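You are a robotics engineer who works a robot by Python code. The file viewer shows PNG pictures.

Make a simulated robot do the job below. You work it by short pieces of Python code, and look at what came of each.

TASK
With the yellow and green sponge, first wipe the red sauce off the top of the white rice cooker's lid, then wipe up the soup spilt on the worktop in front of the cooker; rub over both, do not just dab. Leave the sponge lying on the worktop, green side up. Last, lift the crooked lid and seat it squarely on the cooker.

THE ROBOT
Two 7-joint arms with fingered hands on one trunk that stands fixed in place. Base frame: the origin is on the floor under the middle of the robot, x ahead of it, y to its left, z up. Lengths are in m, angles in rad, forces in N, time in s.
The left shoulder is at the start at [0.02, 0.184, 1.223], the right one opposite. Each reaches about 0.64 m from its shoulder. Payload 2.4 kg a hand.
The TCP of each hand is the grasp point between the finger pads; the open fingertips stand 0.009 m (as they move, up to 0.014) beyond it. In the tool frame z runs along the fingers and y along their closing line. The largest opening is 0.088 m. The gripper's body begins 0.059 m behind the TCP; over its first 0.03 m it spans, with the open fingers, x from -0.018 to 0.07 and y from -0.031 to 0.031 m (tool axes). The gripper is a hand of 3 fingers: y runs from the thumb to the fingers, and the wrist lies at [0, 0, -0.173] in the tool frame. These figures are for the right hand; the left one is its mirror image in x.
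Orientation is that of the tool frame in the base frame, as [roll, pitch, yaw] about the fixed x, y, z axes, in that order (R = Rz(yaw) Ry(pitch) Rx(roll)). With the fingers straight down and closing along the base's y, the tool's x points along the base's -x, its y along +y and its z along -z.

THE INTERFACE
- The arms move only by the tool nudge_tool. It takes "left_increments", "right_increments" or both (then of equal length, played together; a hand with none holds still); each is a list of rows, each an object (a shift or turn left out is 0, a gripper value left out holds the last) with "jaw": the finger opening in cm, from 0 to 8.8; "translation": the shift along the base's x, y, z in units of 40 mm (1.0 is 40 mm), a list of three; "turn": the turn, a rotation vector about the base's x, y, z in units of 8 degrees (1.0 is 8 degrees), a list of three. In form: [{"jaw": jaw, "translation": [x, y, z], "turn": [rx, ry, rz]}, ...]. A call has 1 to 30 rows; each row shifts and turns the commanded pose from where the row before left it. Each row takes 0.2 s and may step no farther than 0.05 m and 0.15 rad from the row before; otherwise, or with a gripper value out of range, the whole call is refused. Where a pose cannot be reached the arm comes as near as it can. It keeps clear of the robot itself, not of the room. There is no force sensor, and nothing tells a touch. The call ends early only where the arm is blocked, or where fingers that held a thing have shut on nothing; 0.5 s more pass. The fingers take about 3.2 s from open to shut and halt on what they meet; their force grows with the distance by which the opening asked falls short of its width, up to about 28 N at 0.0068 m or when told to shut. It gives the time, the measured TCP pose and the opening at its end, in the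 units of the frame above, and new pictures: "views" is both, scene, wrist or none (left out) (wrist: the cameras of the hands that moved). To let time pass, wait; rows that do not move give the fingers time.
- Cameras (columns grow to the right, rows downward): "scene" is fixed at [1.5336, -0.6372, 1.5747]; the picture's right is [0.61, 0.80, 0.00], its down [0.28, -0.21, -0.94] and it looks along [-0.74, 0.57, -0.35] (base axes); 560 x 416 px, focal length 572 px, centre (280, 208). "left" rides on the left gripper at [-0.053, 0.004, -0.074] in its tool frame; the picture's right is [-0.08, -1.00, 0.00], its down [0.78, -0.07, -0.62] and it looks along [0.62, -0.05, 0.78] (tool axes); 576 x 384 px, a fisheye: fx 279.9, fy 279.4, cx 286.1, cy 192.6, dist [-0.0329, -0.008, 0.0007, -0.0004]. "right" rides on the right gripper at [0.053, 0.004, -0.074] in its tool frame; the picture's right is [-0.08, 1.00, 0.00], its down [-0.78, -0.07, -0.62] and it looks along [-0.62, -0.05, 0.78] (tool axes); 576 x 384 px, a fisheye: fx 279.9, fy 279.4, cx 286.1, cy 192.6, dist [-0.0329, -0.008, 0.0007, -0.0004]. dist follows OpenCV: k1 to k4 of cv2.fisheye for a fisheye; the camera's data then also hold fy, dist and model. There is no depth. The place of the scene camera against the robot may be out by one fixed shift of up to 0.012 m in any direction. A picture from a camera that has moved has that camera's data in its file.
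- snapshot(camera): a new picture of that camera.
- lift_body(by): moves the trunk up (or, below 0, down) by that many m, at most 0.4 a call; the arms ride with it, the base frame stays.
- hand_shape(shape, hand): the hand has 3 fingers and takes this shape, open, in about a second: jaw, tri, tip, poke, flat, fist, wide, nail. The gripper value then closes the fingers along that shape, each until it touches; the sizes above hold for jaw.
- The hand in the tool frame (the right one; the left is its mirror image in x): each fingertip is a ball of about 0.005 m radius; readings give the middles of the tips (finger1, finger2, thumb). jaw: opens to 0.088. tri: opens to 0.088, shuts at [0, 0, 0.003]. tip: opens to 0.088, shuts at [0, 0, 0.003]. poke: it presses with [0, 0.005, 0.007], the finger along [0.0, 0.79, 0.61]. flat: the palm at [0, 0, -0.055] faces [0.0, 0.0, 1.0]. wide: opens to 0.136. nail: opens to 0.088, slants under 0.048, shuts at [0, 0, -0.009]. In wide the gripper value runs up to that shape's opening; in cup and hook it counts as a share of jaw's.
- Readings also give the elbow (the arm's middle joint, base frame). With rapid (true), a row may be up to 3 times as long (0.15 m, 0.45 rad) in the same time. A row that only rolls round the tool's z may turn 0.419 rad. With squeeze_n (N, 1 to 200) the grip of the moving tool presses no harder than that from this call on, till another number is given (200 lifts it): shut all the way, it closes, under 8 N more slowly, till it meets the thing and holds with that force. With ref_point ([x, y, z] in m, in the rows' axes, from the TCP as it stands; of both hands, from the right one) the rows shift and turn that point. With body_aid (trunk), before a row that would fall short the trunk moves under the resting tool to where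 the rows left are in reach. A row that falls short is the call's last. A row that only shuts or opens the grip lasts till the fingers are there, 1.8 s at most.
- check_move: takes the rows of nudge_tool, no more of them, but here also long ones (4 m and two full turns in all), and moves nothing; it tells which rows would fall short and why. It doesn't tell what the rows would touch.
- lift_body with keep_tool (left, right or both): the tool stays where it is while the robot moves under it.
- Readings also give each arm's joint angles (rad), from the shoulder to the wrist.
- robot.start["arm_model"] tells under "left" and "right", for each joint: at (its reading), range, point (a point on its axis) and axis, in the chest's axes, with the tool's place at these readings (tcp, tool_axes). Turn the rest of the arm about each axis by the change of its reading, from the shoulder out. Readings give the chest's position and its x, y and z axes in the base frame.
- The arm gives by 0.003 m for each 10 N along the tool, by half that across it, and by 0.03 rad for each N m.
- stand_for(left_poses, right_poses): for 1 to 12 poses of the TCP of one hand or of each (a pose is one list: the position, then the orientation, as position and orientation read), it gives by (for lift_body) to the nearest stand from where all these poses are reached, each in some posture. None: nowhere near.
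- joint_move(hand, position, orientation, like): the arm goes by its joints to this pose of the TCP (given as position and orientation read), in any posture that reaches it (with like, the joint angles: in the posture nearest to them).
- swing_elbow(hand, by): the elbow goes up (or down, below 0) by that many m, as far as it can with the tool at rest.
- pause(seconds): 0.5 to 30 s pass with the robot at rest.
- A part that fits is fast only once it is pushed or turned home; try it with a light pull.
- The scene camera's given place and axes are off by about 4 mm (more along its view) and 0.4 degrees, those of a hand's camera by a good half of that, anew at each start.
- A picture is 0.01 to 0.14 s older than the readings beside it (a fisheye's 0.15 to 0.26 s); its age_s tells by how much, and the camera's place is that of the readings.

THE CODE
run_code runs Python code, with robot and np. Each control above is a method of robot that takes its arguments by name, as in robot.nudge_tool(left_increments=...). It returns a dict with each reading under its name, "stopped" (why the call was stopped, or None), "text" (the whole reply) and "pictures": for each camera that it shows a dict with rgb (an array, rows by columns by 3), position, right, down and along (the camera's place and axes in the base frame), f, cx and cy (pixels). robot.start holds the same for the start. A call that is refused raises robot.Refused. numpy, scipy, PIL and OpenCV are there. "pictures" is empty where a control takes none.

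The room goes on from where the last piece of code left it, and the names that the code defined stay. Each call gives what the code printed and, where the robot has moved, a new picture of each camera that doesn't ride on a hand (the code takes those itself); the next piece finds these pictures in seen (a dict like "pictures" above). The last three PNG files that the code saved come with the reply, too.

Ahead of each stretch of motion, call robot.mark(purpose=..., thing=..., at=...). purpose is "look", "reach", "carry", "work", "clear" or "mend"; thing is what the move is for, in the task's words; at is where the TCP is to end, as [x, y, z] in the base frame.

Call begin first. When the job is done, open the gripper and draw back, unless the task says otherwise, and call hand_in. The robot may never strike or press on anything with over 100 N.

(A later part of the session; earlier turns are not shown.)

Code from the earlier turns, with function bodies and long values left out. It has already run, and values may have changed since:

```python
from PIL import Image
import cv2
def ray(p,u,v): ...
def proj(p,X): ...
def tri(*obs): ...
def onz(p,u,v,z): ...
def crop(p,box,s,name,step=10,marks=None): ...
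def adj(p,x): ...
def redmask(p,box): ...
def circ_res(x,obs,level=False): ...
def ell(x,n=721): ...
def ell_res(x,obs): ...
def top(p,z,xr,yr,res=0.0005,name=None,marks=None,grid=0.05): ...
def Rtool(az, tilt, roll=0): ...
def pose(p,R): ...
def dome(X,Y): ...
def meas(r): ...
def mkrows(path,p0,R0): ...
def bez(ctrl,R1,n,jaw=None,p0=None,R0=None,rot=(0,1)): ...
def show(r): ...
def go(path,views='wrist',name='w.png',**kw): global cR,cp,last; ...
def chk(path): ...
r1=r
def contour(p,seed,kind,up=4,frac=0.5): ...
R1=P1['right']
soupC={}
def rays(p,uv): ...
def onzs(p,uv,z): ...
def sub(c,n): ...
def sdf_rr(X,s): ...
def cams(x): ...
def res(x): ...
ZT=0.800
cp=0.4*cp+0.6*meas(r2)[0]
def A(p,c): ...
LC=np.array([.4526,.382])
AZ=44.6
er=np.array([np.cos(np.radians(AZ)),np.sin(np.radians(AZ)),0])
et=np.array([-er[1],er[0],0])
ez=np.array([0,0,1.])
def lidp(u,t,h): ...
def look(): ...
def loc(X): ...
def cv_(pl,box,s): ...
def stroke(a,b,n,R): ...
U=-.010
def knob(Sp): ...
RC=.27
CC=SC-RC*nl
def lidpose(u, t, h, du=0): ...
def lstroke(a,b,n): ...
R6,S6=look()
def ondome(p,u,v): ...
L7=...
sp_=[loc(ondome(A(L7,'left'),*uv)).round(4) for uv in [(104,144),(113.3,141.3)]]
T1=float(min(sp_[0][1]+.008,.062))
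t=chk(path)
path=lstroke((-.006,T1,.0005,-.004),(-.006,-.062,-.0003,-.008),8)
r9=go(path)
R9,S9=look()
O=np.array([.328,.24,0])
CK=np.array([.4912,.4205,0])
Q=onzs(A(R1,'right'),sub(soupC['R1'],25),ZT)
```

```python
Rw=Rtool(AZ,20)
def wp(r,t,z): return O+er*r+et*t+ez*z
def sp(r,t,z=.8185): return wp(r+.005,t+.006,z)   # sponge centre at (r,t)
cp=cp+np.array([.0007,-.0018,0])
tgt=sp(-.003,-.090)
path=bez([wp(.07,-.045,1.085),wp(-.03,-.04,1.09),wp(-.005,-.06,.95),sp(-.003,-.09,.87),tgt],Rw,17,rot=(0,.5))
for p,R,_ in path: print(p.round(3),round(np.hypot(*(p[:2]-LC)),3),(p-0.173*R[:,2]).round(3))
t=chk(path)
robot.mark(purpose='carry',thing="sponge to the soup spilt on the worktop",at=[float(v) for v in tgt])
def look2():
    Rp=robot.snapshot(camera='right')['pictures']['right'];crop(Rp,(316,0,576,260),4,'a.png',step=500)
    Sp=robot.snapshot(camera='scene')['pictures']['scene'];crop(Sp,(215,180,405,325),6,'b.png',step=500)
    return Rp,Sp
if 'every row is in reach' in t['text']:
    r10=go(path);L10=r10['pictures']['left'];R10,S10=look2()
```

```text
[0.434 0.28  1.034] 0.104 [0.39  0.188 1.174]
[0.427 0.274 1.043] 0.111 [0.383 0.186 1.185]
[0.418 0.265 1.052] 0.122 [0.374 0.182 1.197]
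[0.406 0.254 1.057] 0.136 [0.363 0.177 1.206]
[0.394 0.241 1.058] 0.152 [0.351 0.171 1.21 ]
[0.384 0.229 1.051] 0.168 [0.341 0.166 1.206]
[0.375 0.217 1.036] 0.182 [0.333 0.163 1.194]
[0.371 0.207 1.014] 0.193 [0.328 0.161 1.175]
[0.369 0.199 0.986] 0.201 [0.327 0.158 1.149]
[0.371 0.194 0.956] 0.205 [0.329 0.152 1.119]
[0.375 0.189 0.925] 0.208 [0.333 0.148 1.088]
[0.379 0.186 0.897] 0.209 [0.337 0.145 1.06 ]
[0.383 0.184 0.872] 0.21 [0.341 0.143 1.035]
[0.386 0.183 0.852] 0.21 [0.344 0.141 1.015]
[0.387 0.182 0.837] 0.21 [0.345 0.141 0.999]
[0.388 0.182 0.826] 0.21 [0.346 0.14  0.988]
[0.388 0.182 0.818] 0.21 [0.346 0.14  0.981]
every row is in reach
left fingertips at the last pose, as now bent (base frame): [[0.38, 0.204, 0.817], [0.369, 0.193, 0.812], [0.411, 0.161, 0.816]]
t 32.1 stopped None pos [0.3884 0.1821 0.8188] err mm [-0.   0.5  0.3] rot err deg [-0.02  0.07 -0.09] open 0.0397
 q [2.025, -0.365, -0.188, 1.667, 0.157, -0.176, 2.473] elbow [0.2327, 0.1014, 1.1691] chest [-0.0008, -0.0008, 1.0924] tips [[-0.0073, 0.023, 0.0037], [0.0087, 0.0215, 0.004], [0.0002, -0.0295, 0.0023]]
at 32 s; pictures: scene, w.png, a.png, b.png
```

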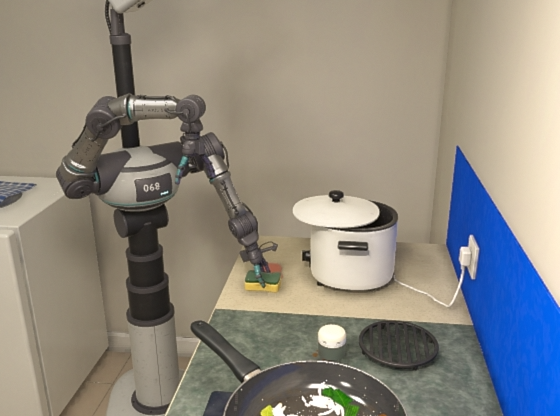

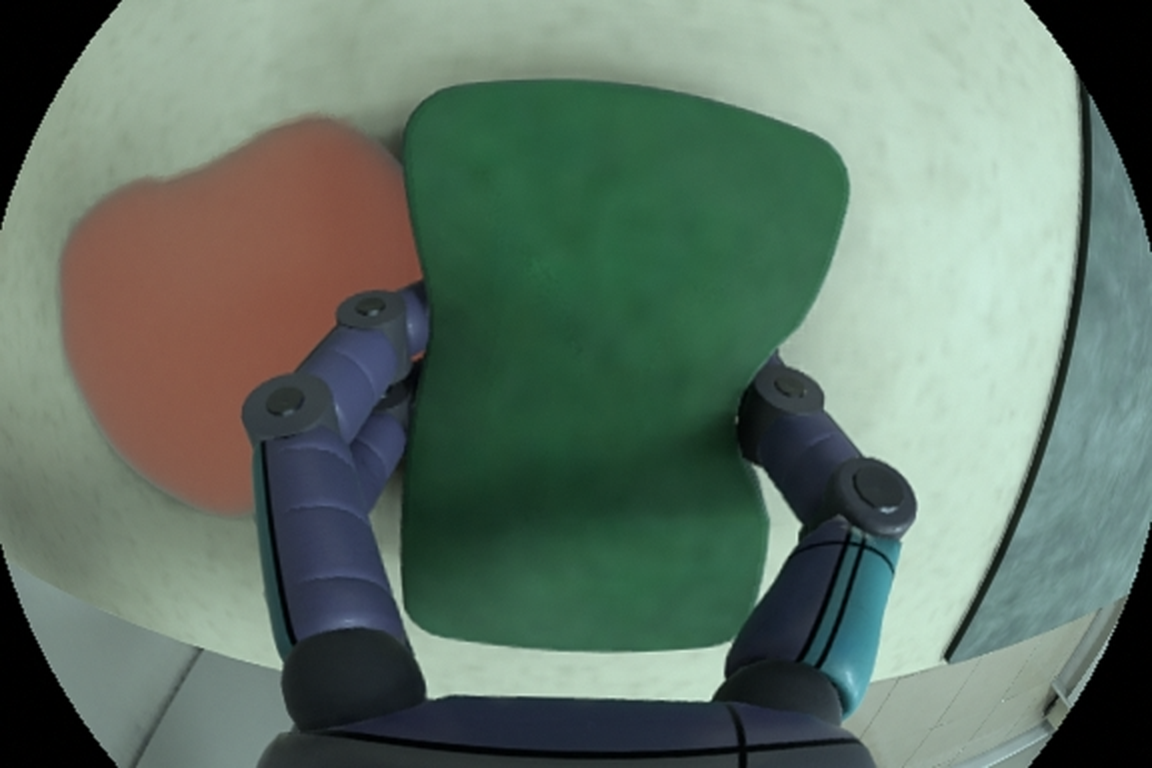

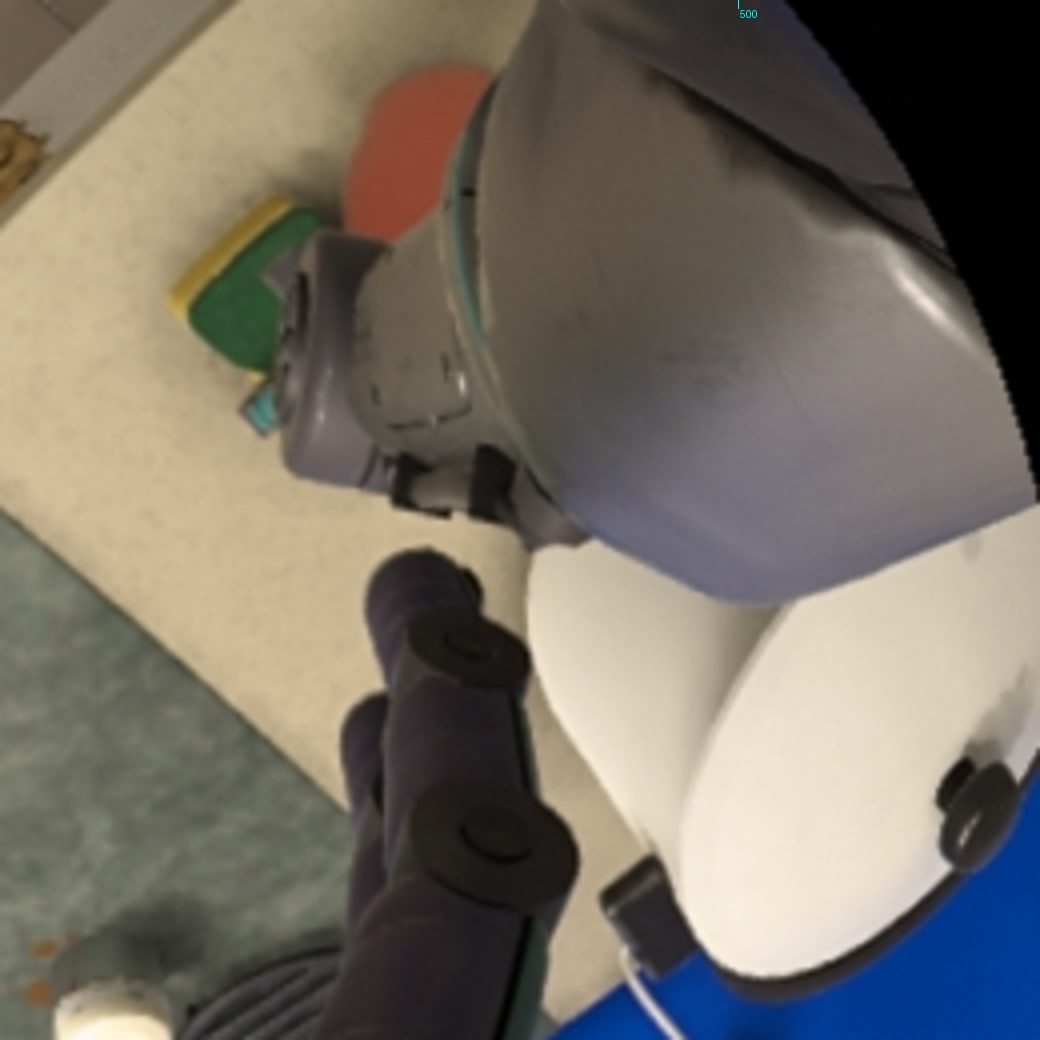

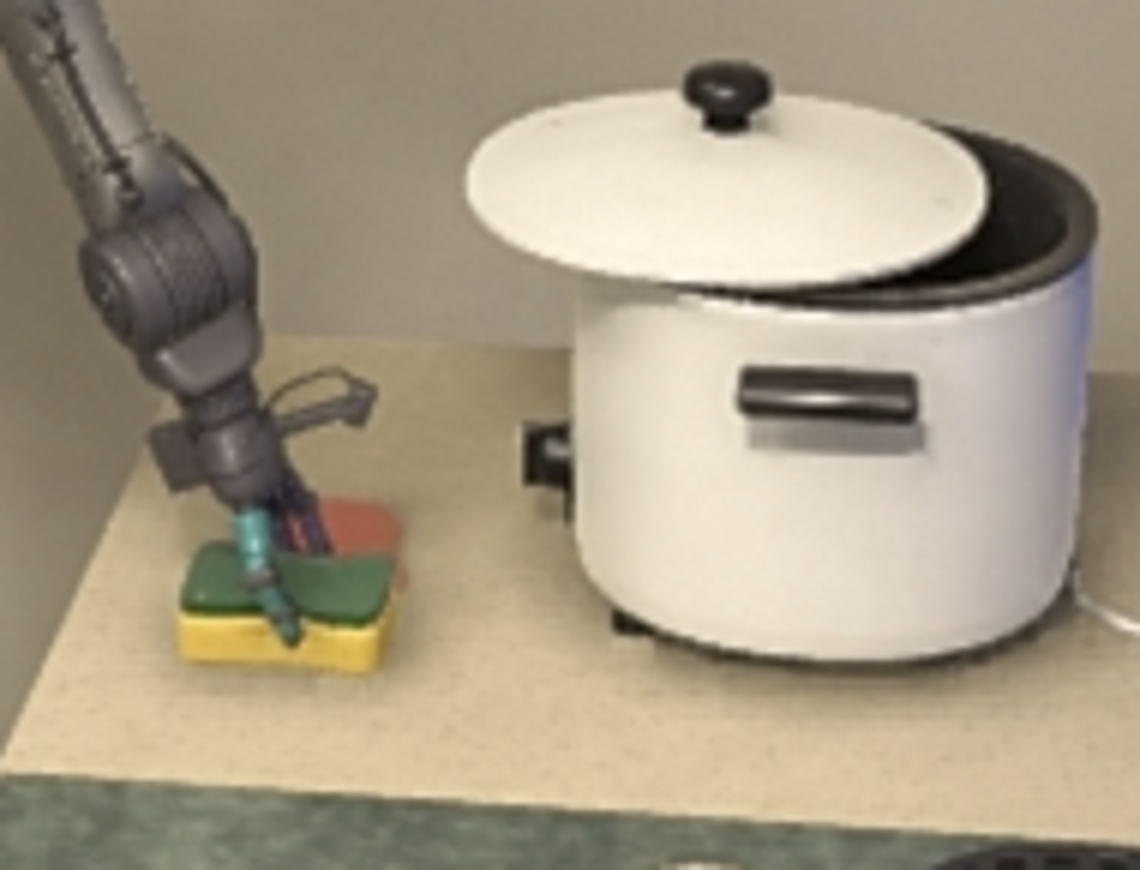

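```python
print(r10['right_position'],r1['right_position'])
tgt=sp(-.006,.070,.8175)
path=bez([sp(-.001,-.04,.8172),sp(-.004,.015,.8175),tgt],Rw,14)
robot.mark(purpose='work',thing="wipe up the soup on the worktop with the sponge",at=[float(v) for v in tgt])
r11=go(path);L11=r11['pictures']['left'];R11,S11=look2()
```

```text
[0.3239, 0.0176, 1.1348] [0.3247, 0.017, 1.1373]
t 35.3 stopped None pos [0.2745 0.2936 0.8182] err mm [0.6 0.2 0.7] rot err deg [-0.1  -0.17  0.11] open 0.0394
 q [2.122, 0.028, -0.302, 2.231, -0.11, 0.384, 2.309] elbow [0.2367, 0.1961, 1.1985] chest [-0.0005, -0.0009, 1.0925] tips [[-0.0079, 0.0206, 0.0044], [0.0083, 0.0214, 0.0042], [0.0009, -0.0312, 0.0033]]
at 35 s; pictures: scene, w.png, a.png, b.png
```

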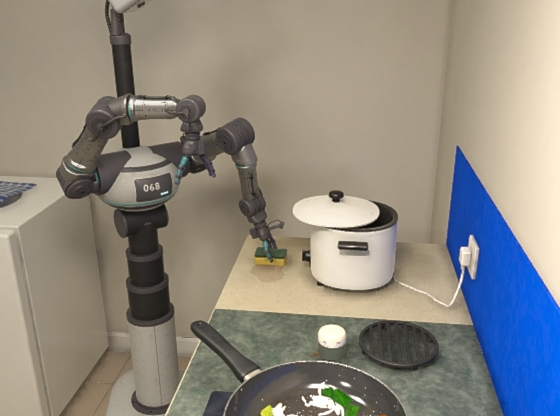

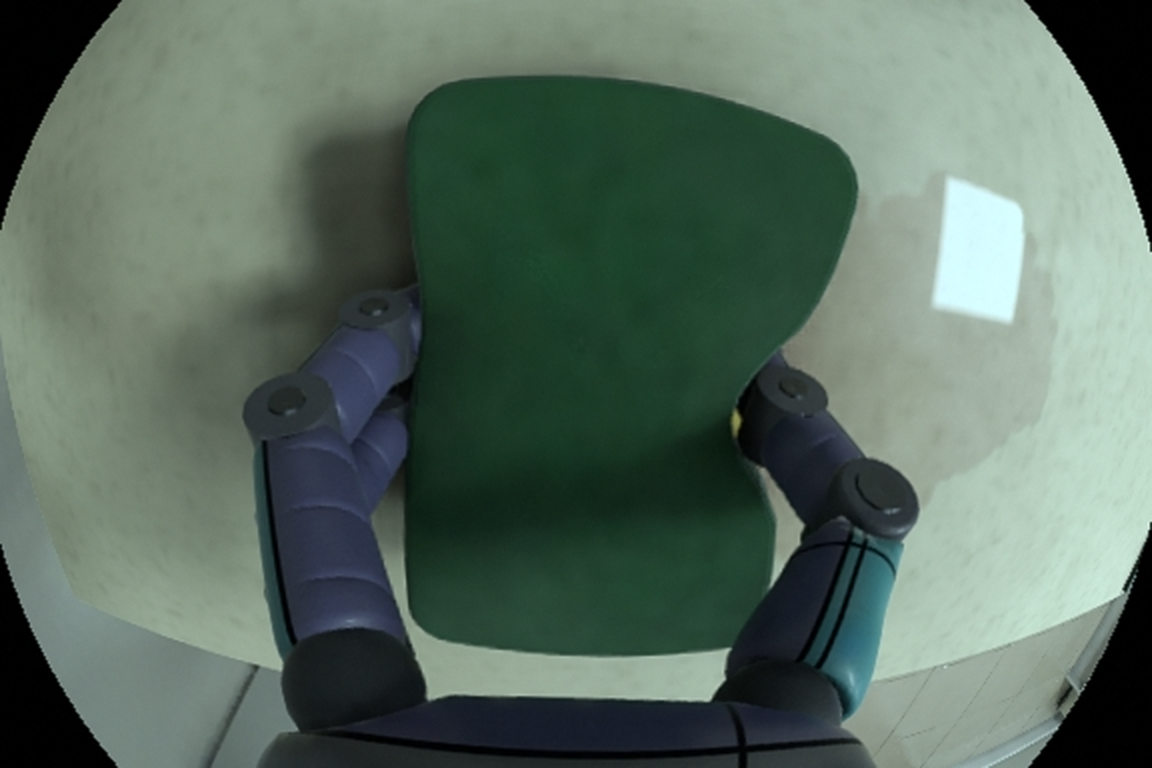

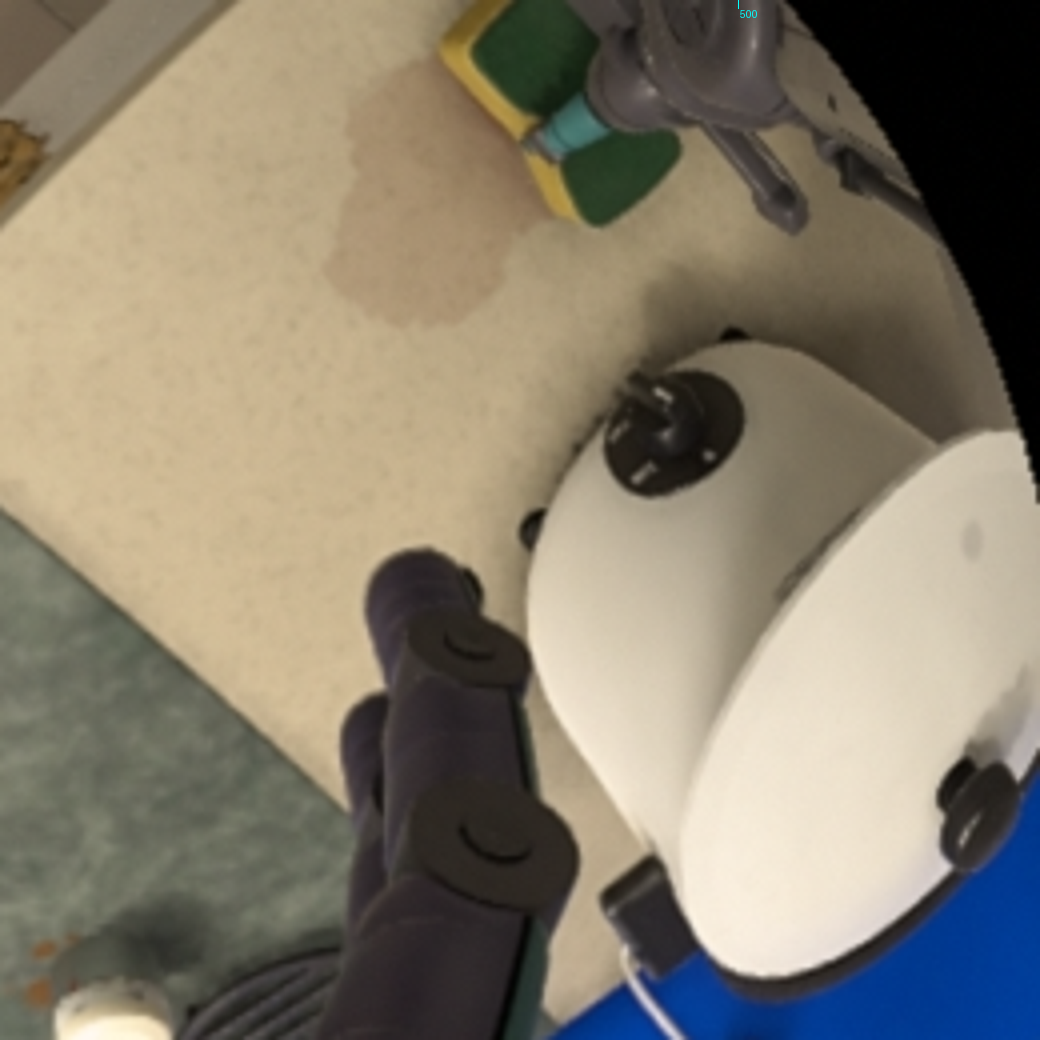

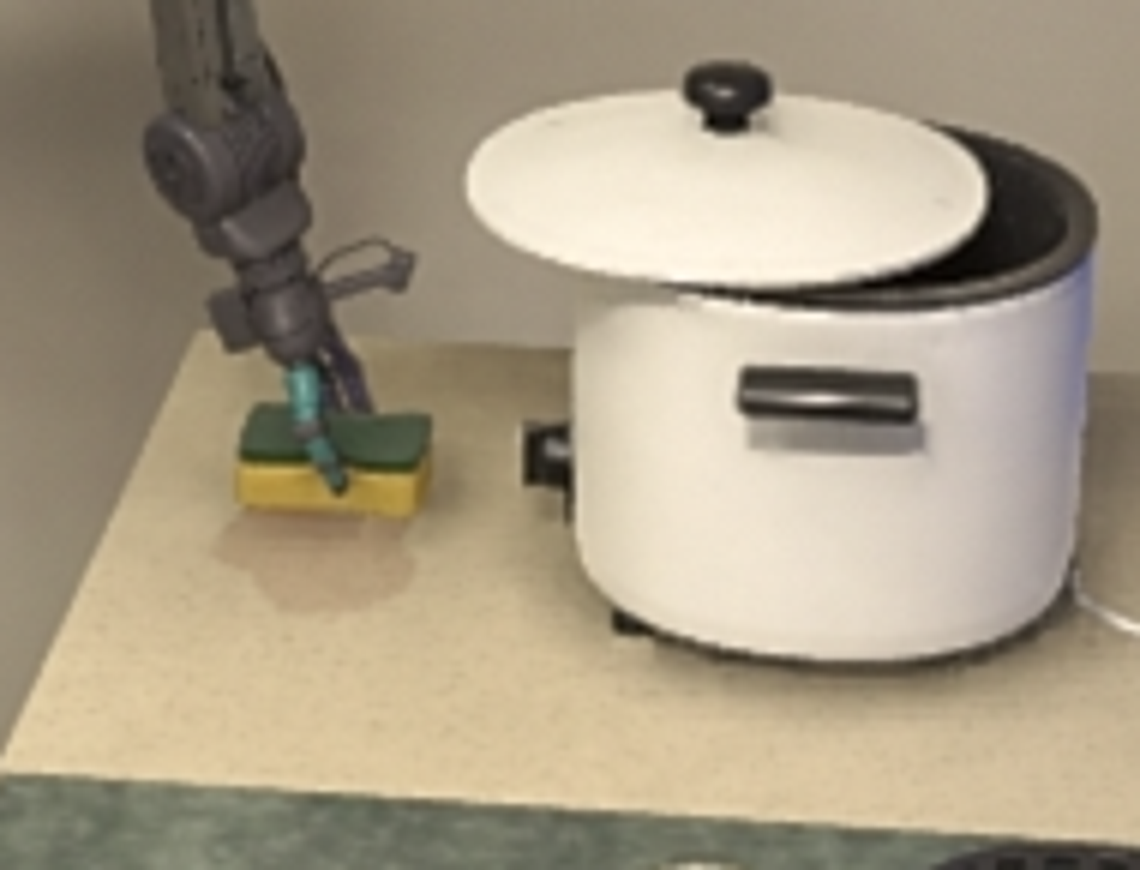

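```python
def loop(t0,t1,r0,r1,bulge,n,z):
    out=[]
    for i in range(1,n+1):
        a=np.pi*i/n;s=.5-.5*np.cos(a);s=.6*s+.4*i/n
        out.append((sp(r0+(r1-r0)*s+bulge*np.sin(a),t0+(t1-t0)*s,z),Rw,None))
    return out
path=loop(.07,-.075,-.006,-.002,-.009,12,.817)+loop(-.075,.09,-.002,-.004,.008,13,.817)
robot.mark(purpose='work',thing="wipe up the soup on the worktop with the sponge",at=[float(v) for v in path[-1][0]])
r12=go(path);L12=r12['pictures']['left'];R12,S12=look2()
```

```text
t 40.6 stopped None pos [0.2635 0.3082 0.8165] err mm [ 2.2 -0.9 -0.5] rot err deg [-0.06 -0.21  0.05] open 0.0394
 q [2.122, 0.103, -0.34, 2.258, -0.14, 0.433, 2.255] elbow [0.2344, 0.2195, 1.1963] chest [-0.0005, -0.0009, 1.0921] tips [[-0.0079, 0.0206, 0.0044], [0.0083, 0.0214, 0.0042], [0.0009, -0.0312, 0.0033]]
at 41 s; pictures: scene, w.png, a.png, b.png
```

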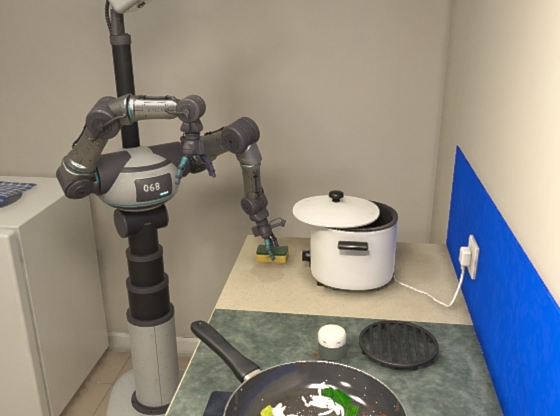

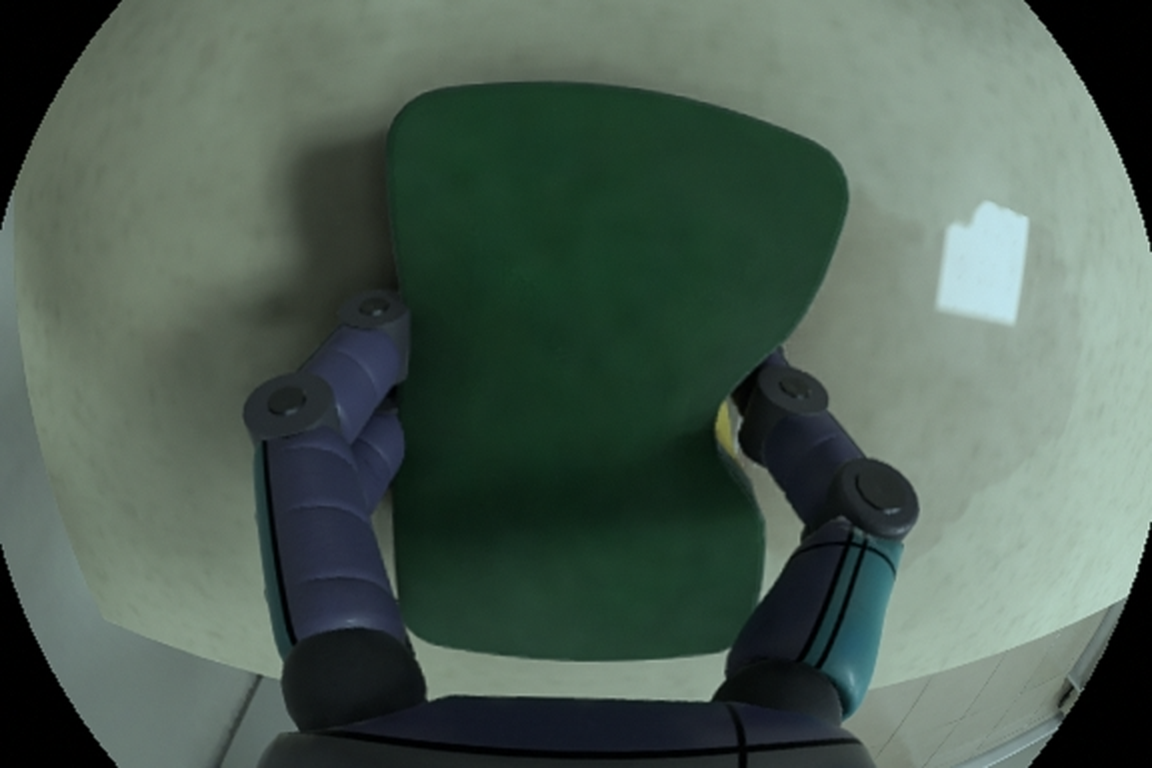

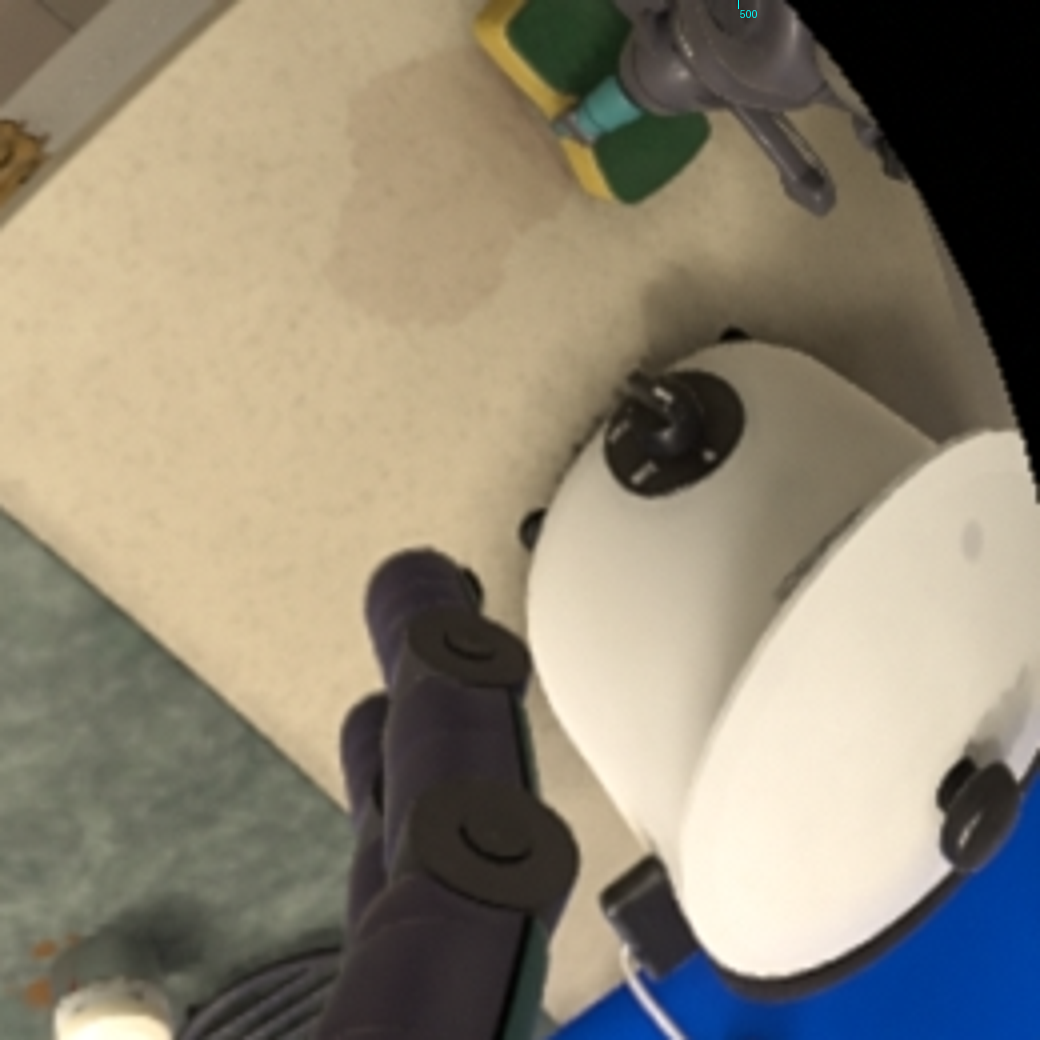

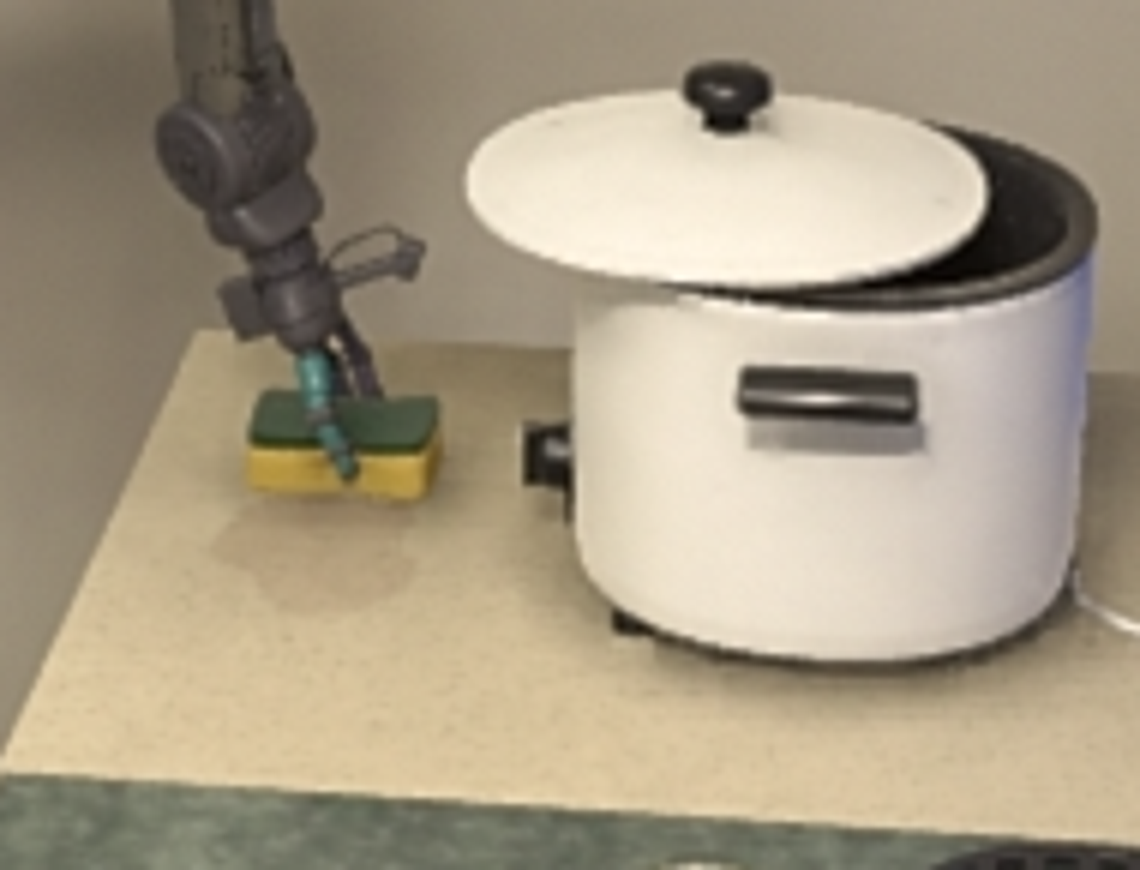

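```python
def rt_view(p,c,res=.0005):
    r_=np.arange(.09,-.11,-res);t_=np.arange(.16,-.14,-res);T,Rr_=np.meshgrid(t_,r_)
    X=O+Rr_[...,None]*er+T[...,None]*et+ez*ZT;uv=proj(A(p,c),X).astype(np.float32)
    return cv2.remap(p['rgb'],uv[...,0],uv[...,1],cv2.INTER_LINEAR).astype(float),Rr_,T
def film(p,c='right'):
    a,r_,t_=rt_view(p,c);i=(np.hypot(r_+.002,t_+.025)<.018);o_=(np.abs(r_)<.03)&(np.abs(t_+.075)<.01)
    return (a[i].mean(0)/a[o_].mean(0)).round(3)
print(film(R1),film(R11),film(R12),film(S11,'scene'),film(S12,'scene'))
import time
for k in range(3):
    time.sleep(3)
    q=robot.snapshot(camera='right')['pictures']['right'];print(film(q))
R12b=q
def enh(p,c):
    a,_,_=rt_view(p,c);a=cv2.GaussianBlur(a,(0,0),2);f=a[...,0]/(a[...,1]+1);f=f-np.median(f[150:250,480:560]);return np.clip(100+f*1200,0,255).astype(np.uint8)
Image.fromarray(np.vstack([np.hstack([enh(R1,'right'),enh(R11,'right')]),np.hstack([enh(R12,'right'),enh(R12b,'right')])])).save('a.png')
```

```text
[0.8   0.488 0.435] [0.875 0.839 0.82 ] [0.887 0.87  0.858] [0.879 0.844 0.829] [0.893 0.873 0.865]
[0.888 0.869 0.858]
[0.888 0.869 0.858]
[0.888 0.869 0.858]
at 41 s; pictures: a.png
```

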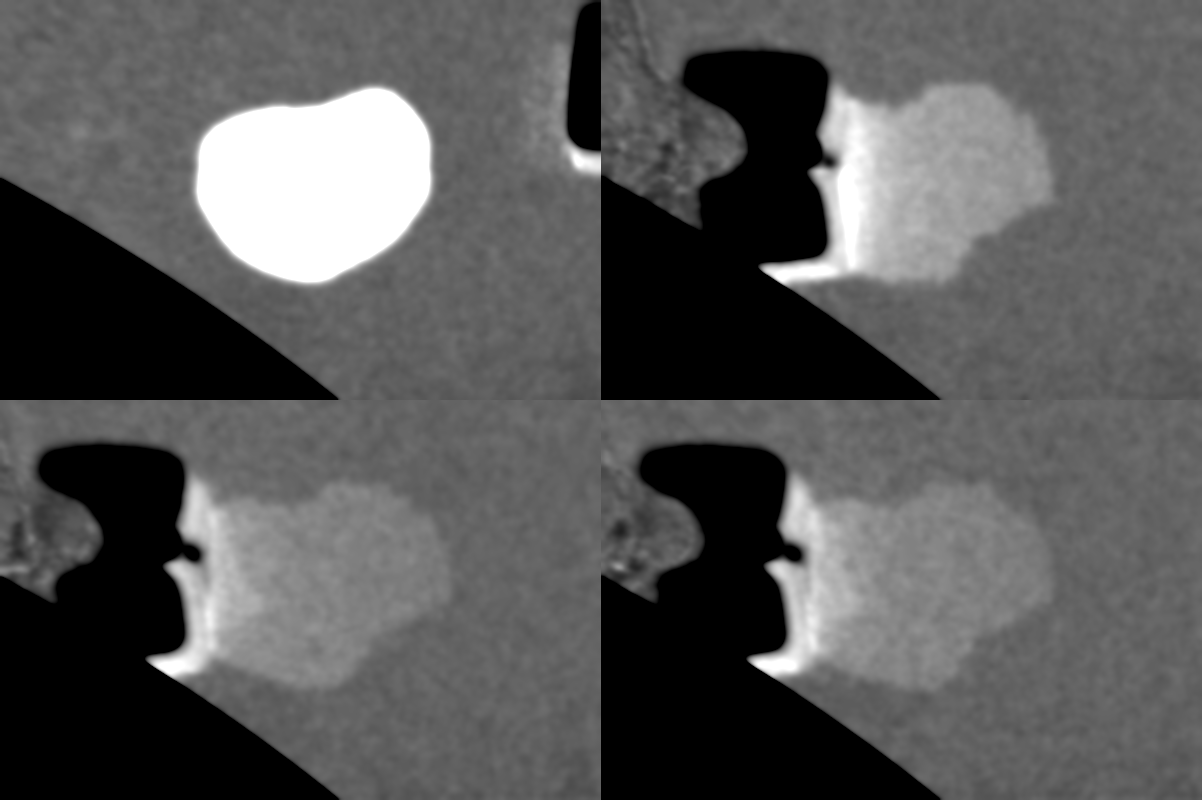

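```python
path=loop(.09,-.08,-.004,-.001,-.011,14,.8168)+loop(-.08,.105,-.001,-.004,.008,16,.8168)
robot.mark(purpose='work',thing="wipe up the soup on the worktop with the sponge",at=[float(v) for v in path[-1][0]])
r13=go(path);L13=r13['pictures']['left'];R13,S13=look2();print(film(R13),film(S13,'scene'))
```

```text
t 46.9 stopped None pos [0.2523 0.3196 0.8167] err mm [ 1.5 -0.1 -0.1] rot err deg [-0.14 -0.13 -0.  ] open 0.0394
 q [2.129, 0.161, -0.367, 2.281, -0.155, 0.464, 2.204] elbow [0.2303, 0.2349, 1.198] chest [-0.0005, -0.0008, 1.0921] tips [[-0.0079, 0.0206, 0.0044], [0.0083, 0.0214, 0.0042], [0.0009, -0.0312, 0.0033]]
[0.907 0.898 0.893] [0.91  0.901 0.896]
at 47 s; pictures: scene, w.png, a.png, b.png
```

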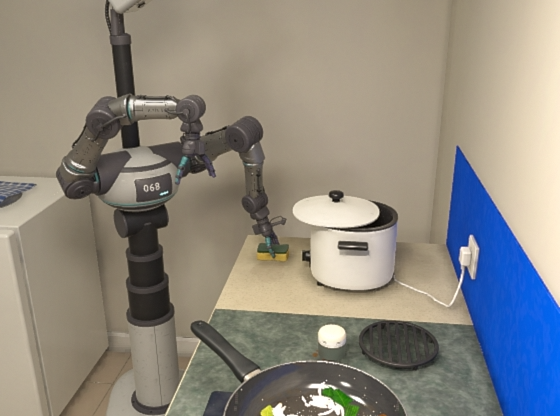

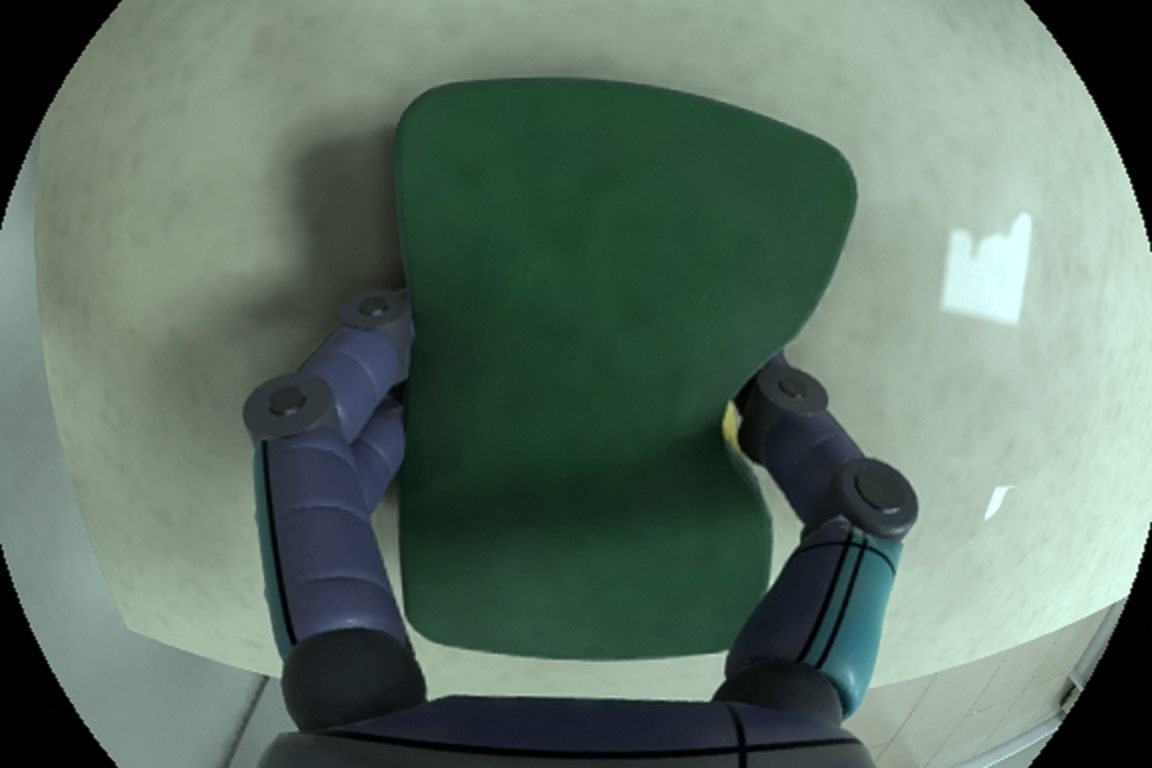

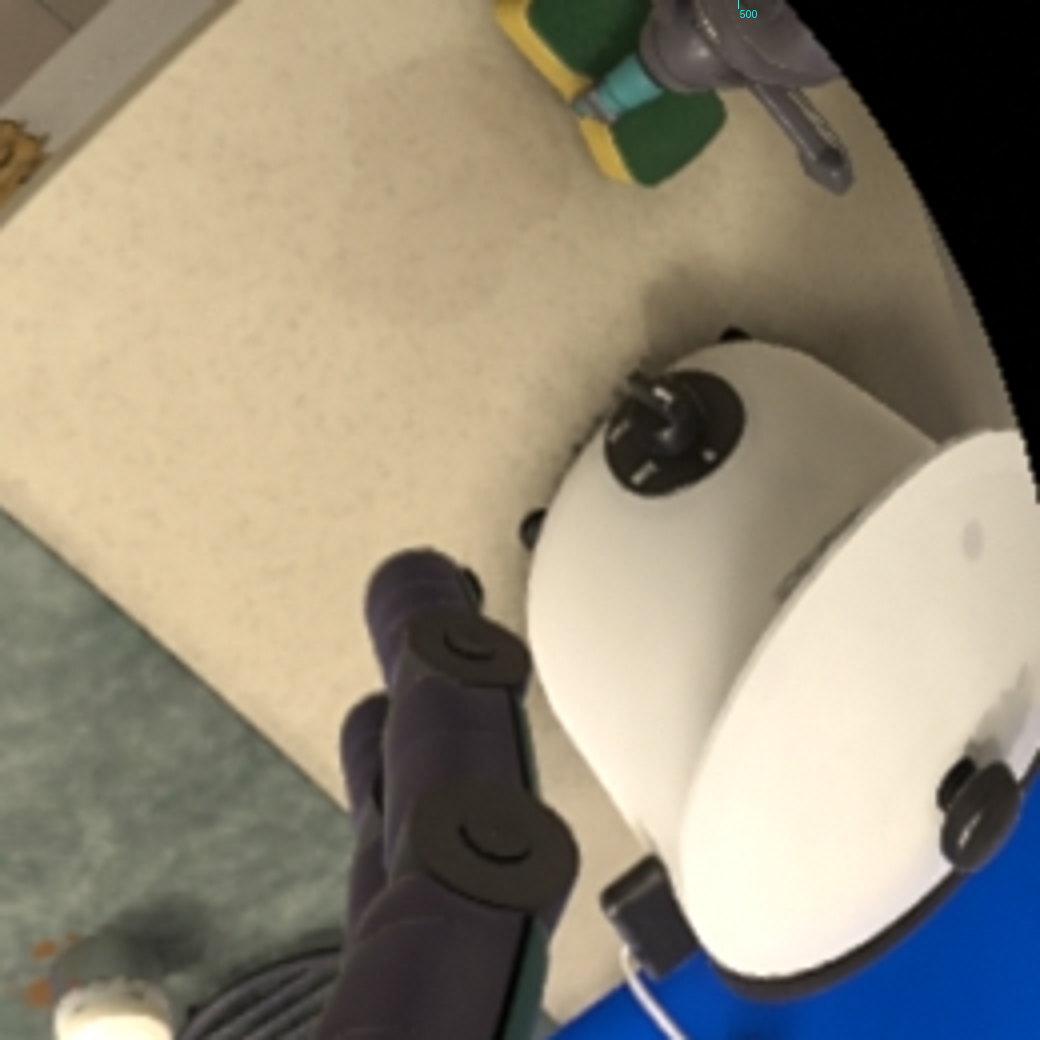

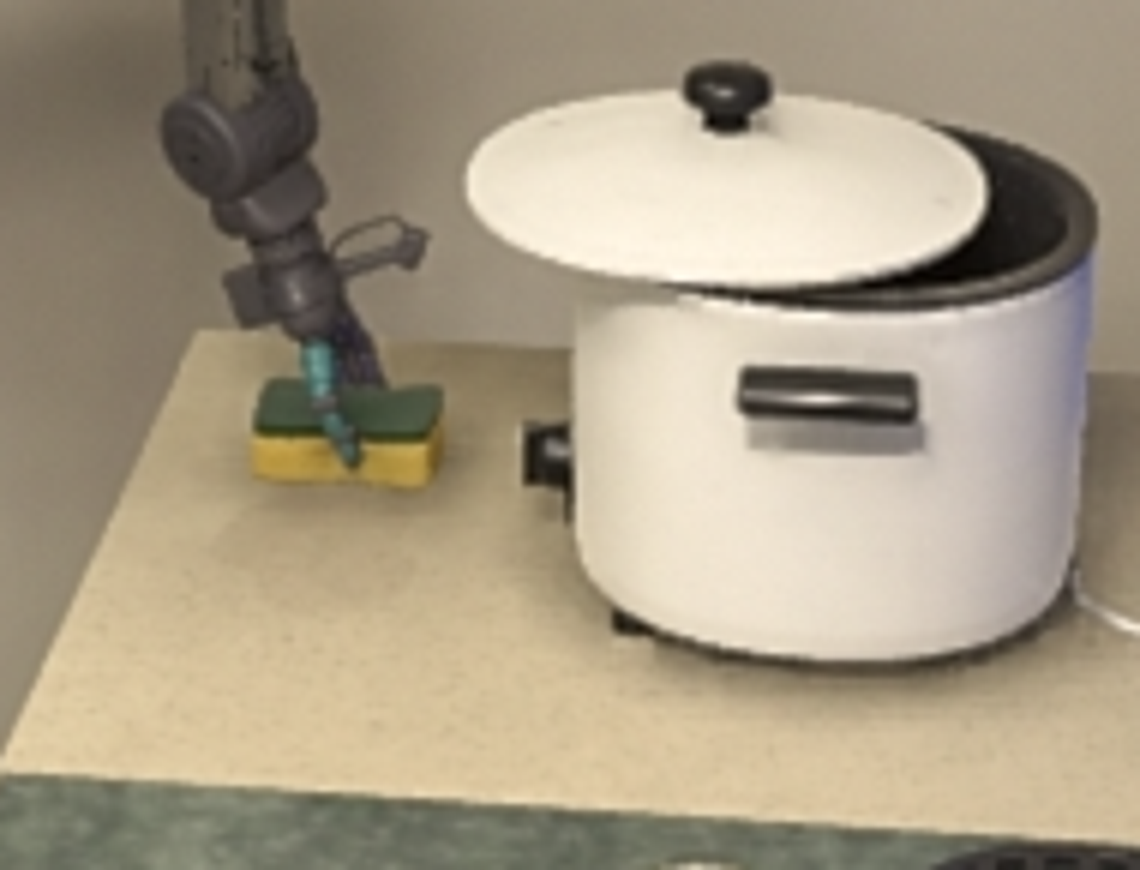

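```python
tgt=sp(.010,-.108,.817)
path=bez([sp(-.008,.04,.8165),sp(-.010,-.04,.8165),tgt],Rw,17)
t=chk(path)
robot.mark(purpose='work',thing="wipe up the soup on the worktop with the sponge",at=[float(v) for v in tgt])
if 'every row is in reach' in t['text']:
    r14=go(path);L14=r14['pictures']['left'];R14,S14=look2()
    a,_,_=rt_view(L14,'left');b,_,_=rt_view(L10,'left')
    Image.fromarray(np.hstack([a,b]).astype(np.uint8)).save('a.png')
```

```text
every row is in reach
left fingertips at the last pose, as now bent (base frame): [[0.402, 0.199, 0.816], [0.391, 0.189, 0.811], [0.433, 0.157, 0.814]]
t 50.7 stopped None pos [0.4105 0.1794 0.8186] err mm [0.2 1.5 1.6] rot err deg [0.02 0.03 0.02] open 0.0401
 q [1.97, -0.38, -0.244, 1.529, 0.251, -0.274, 2.405] elbow [0.2369, 0.1051, 1.1582] chest [-0.0007, -0.0008, 1.0921] tips [[-0.0081, 0.0216, 0.0035], [0.0086, 0.023, 0.0038], [-0.0003, -0.0302, 0.003]]
at 51 s; pictures: scene, w.png, b.png, a.png
```

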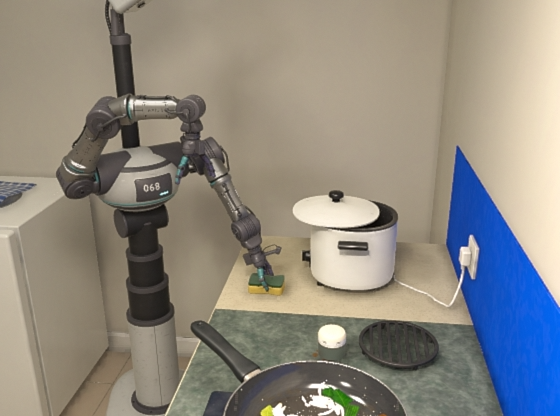

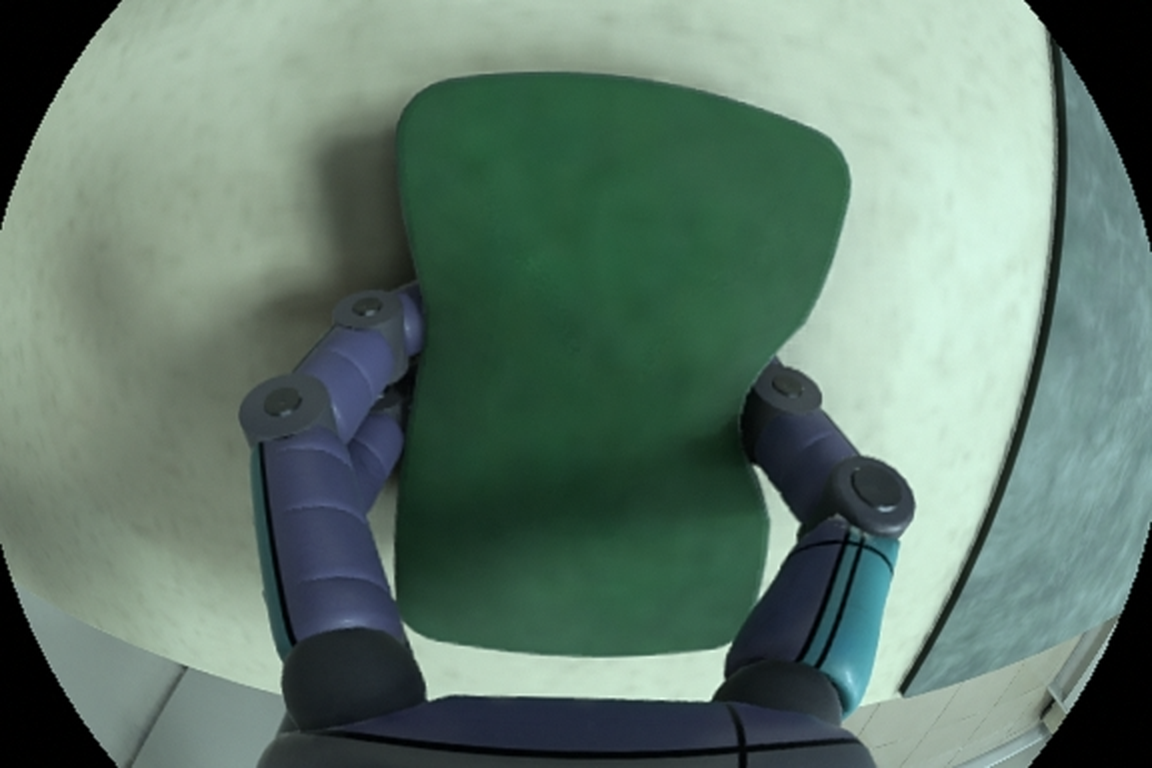

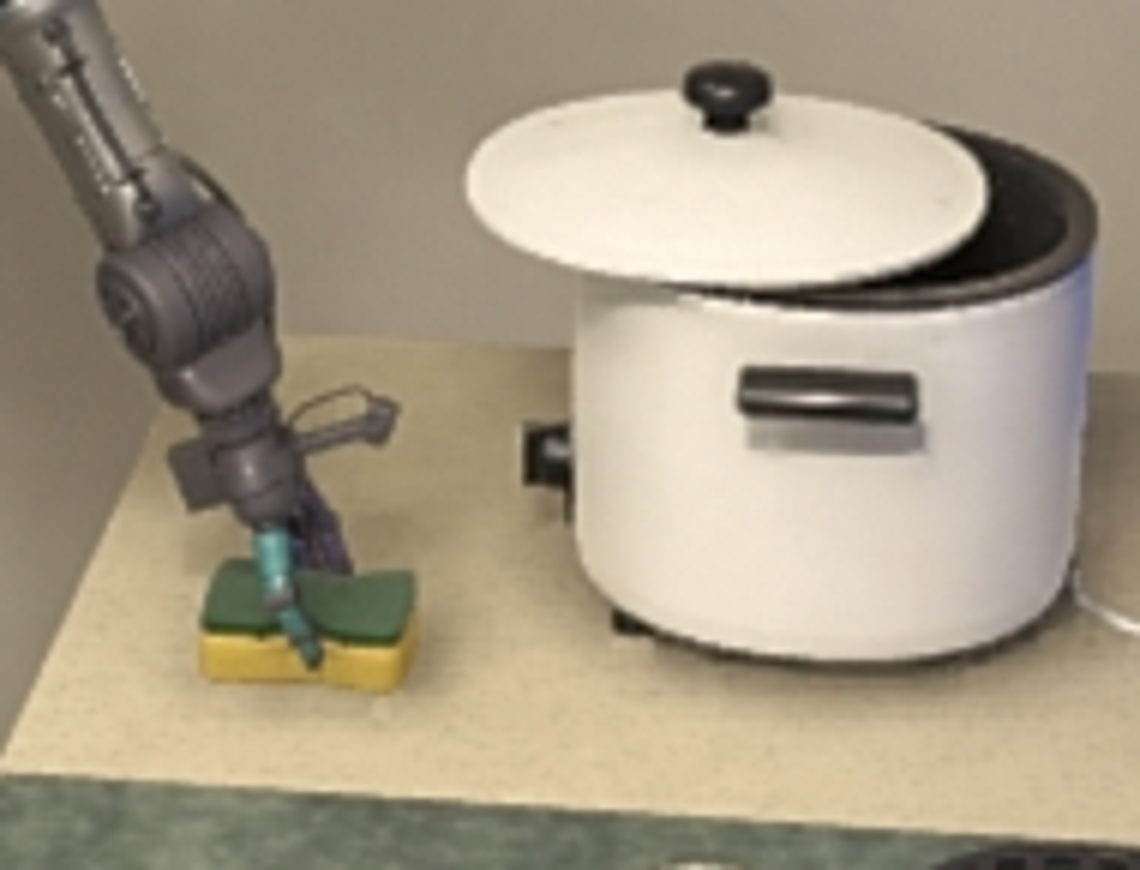

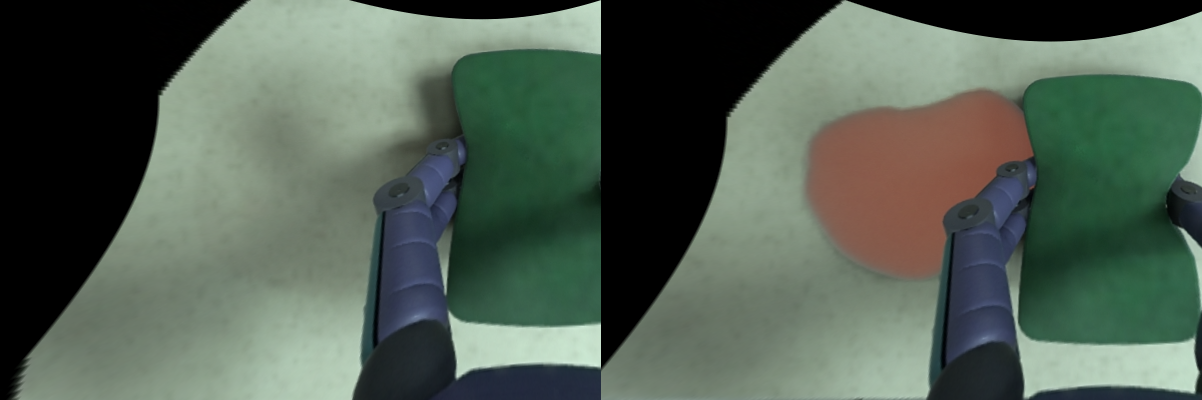

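```python
for tl in (28,30,32,34,36):
    Rk=Rtool(26.5,tl)
    pth=[(cp+[-.012,-.01,.08],Rw),([.37,.22,1.06],Rtool(35,25)),([.44,.375,1.105],Rk),([.454,.381,1.045],Rk),([.454,.381,1.065],Rk),([.492,.4205,1.065],Rk),([.492,.4205,1.03],Rk)]
    print(tl);chk(pth)
```

```text
28
every row is in reach
left fingertips at the last pose, as now bent (base frame): [[0.49, 0.444, 1.031], [0.477, 0.439, 1.023], [0.507, 0.395, 1.028]]
30
every row is in reach
left fingertips at the last pose, as now bent (base frame): [[0.49, 0.444, 1.031], [0.478, 0.439, 1.023], [0.507, 0.395, 1.028]]
32
every row is in reach
left fingertips at the last pose, as now bent (base frame): [[0.49, 0.444, 1.031], [0.478, 0.439, 1.023], [0.507, 0.395, 1.028]]
34
every row is in reach
left fingertips at the last pose, as now bent (base frame): [[0.49, 0.444, 1.031], [0.478, 0.439, 1.023], [0.507, 0.395, 1.028]]
36
every row is in reach
left fingertips at the last pose, as now bent (base frame): [[0.49, 0.444, 1.032], [0.478, 0.439, 1.022], [0.507, 0.395, 1.028]]
at 51 s; pictures: scene
```

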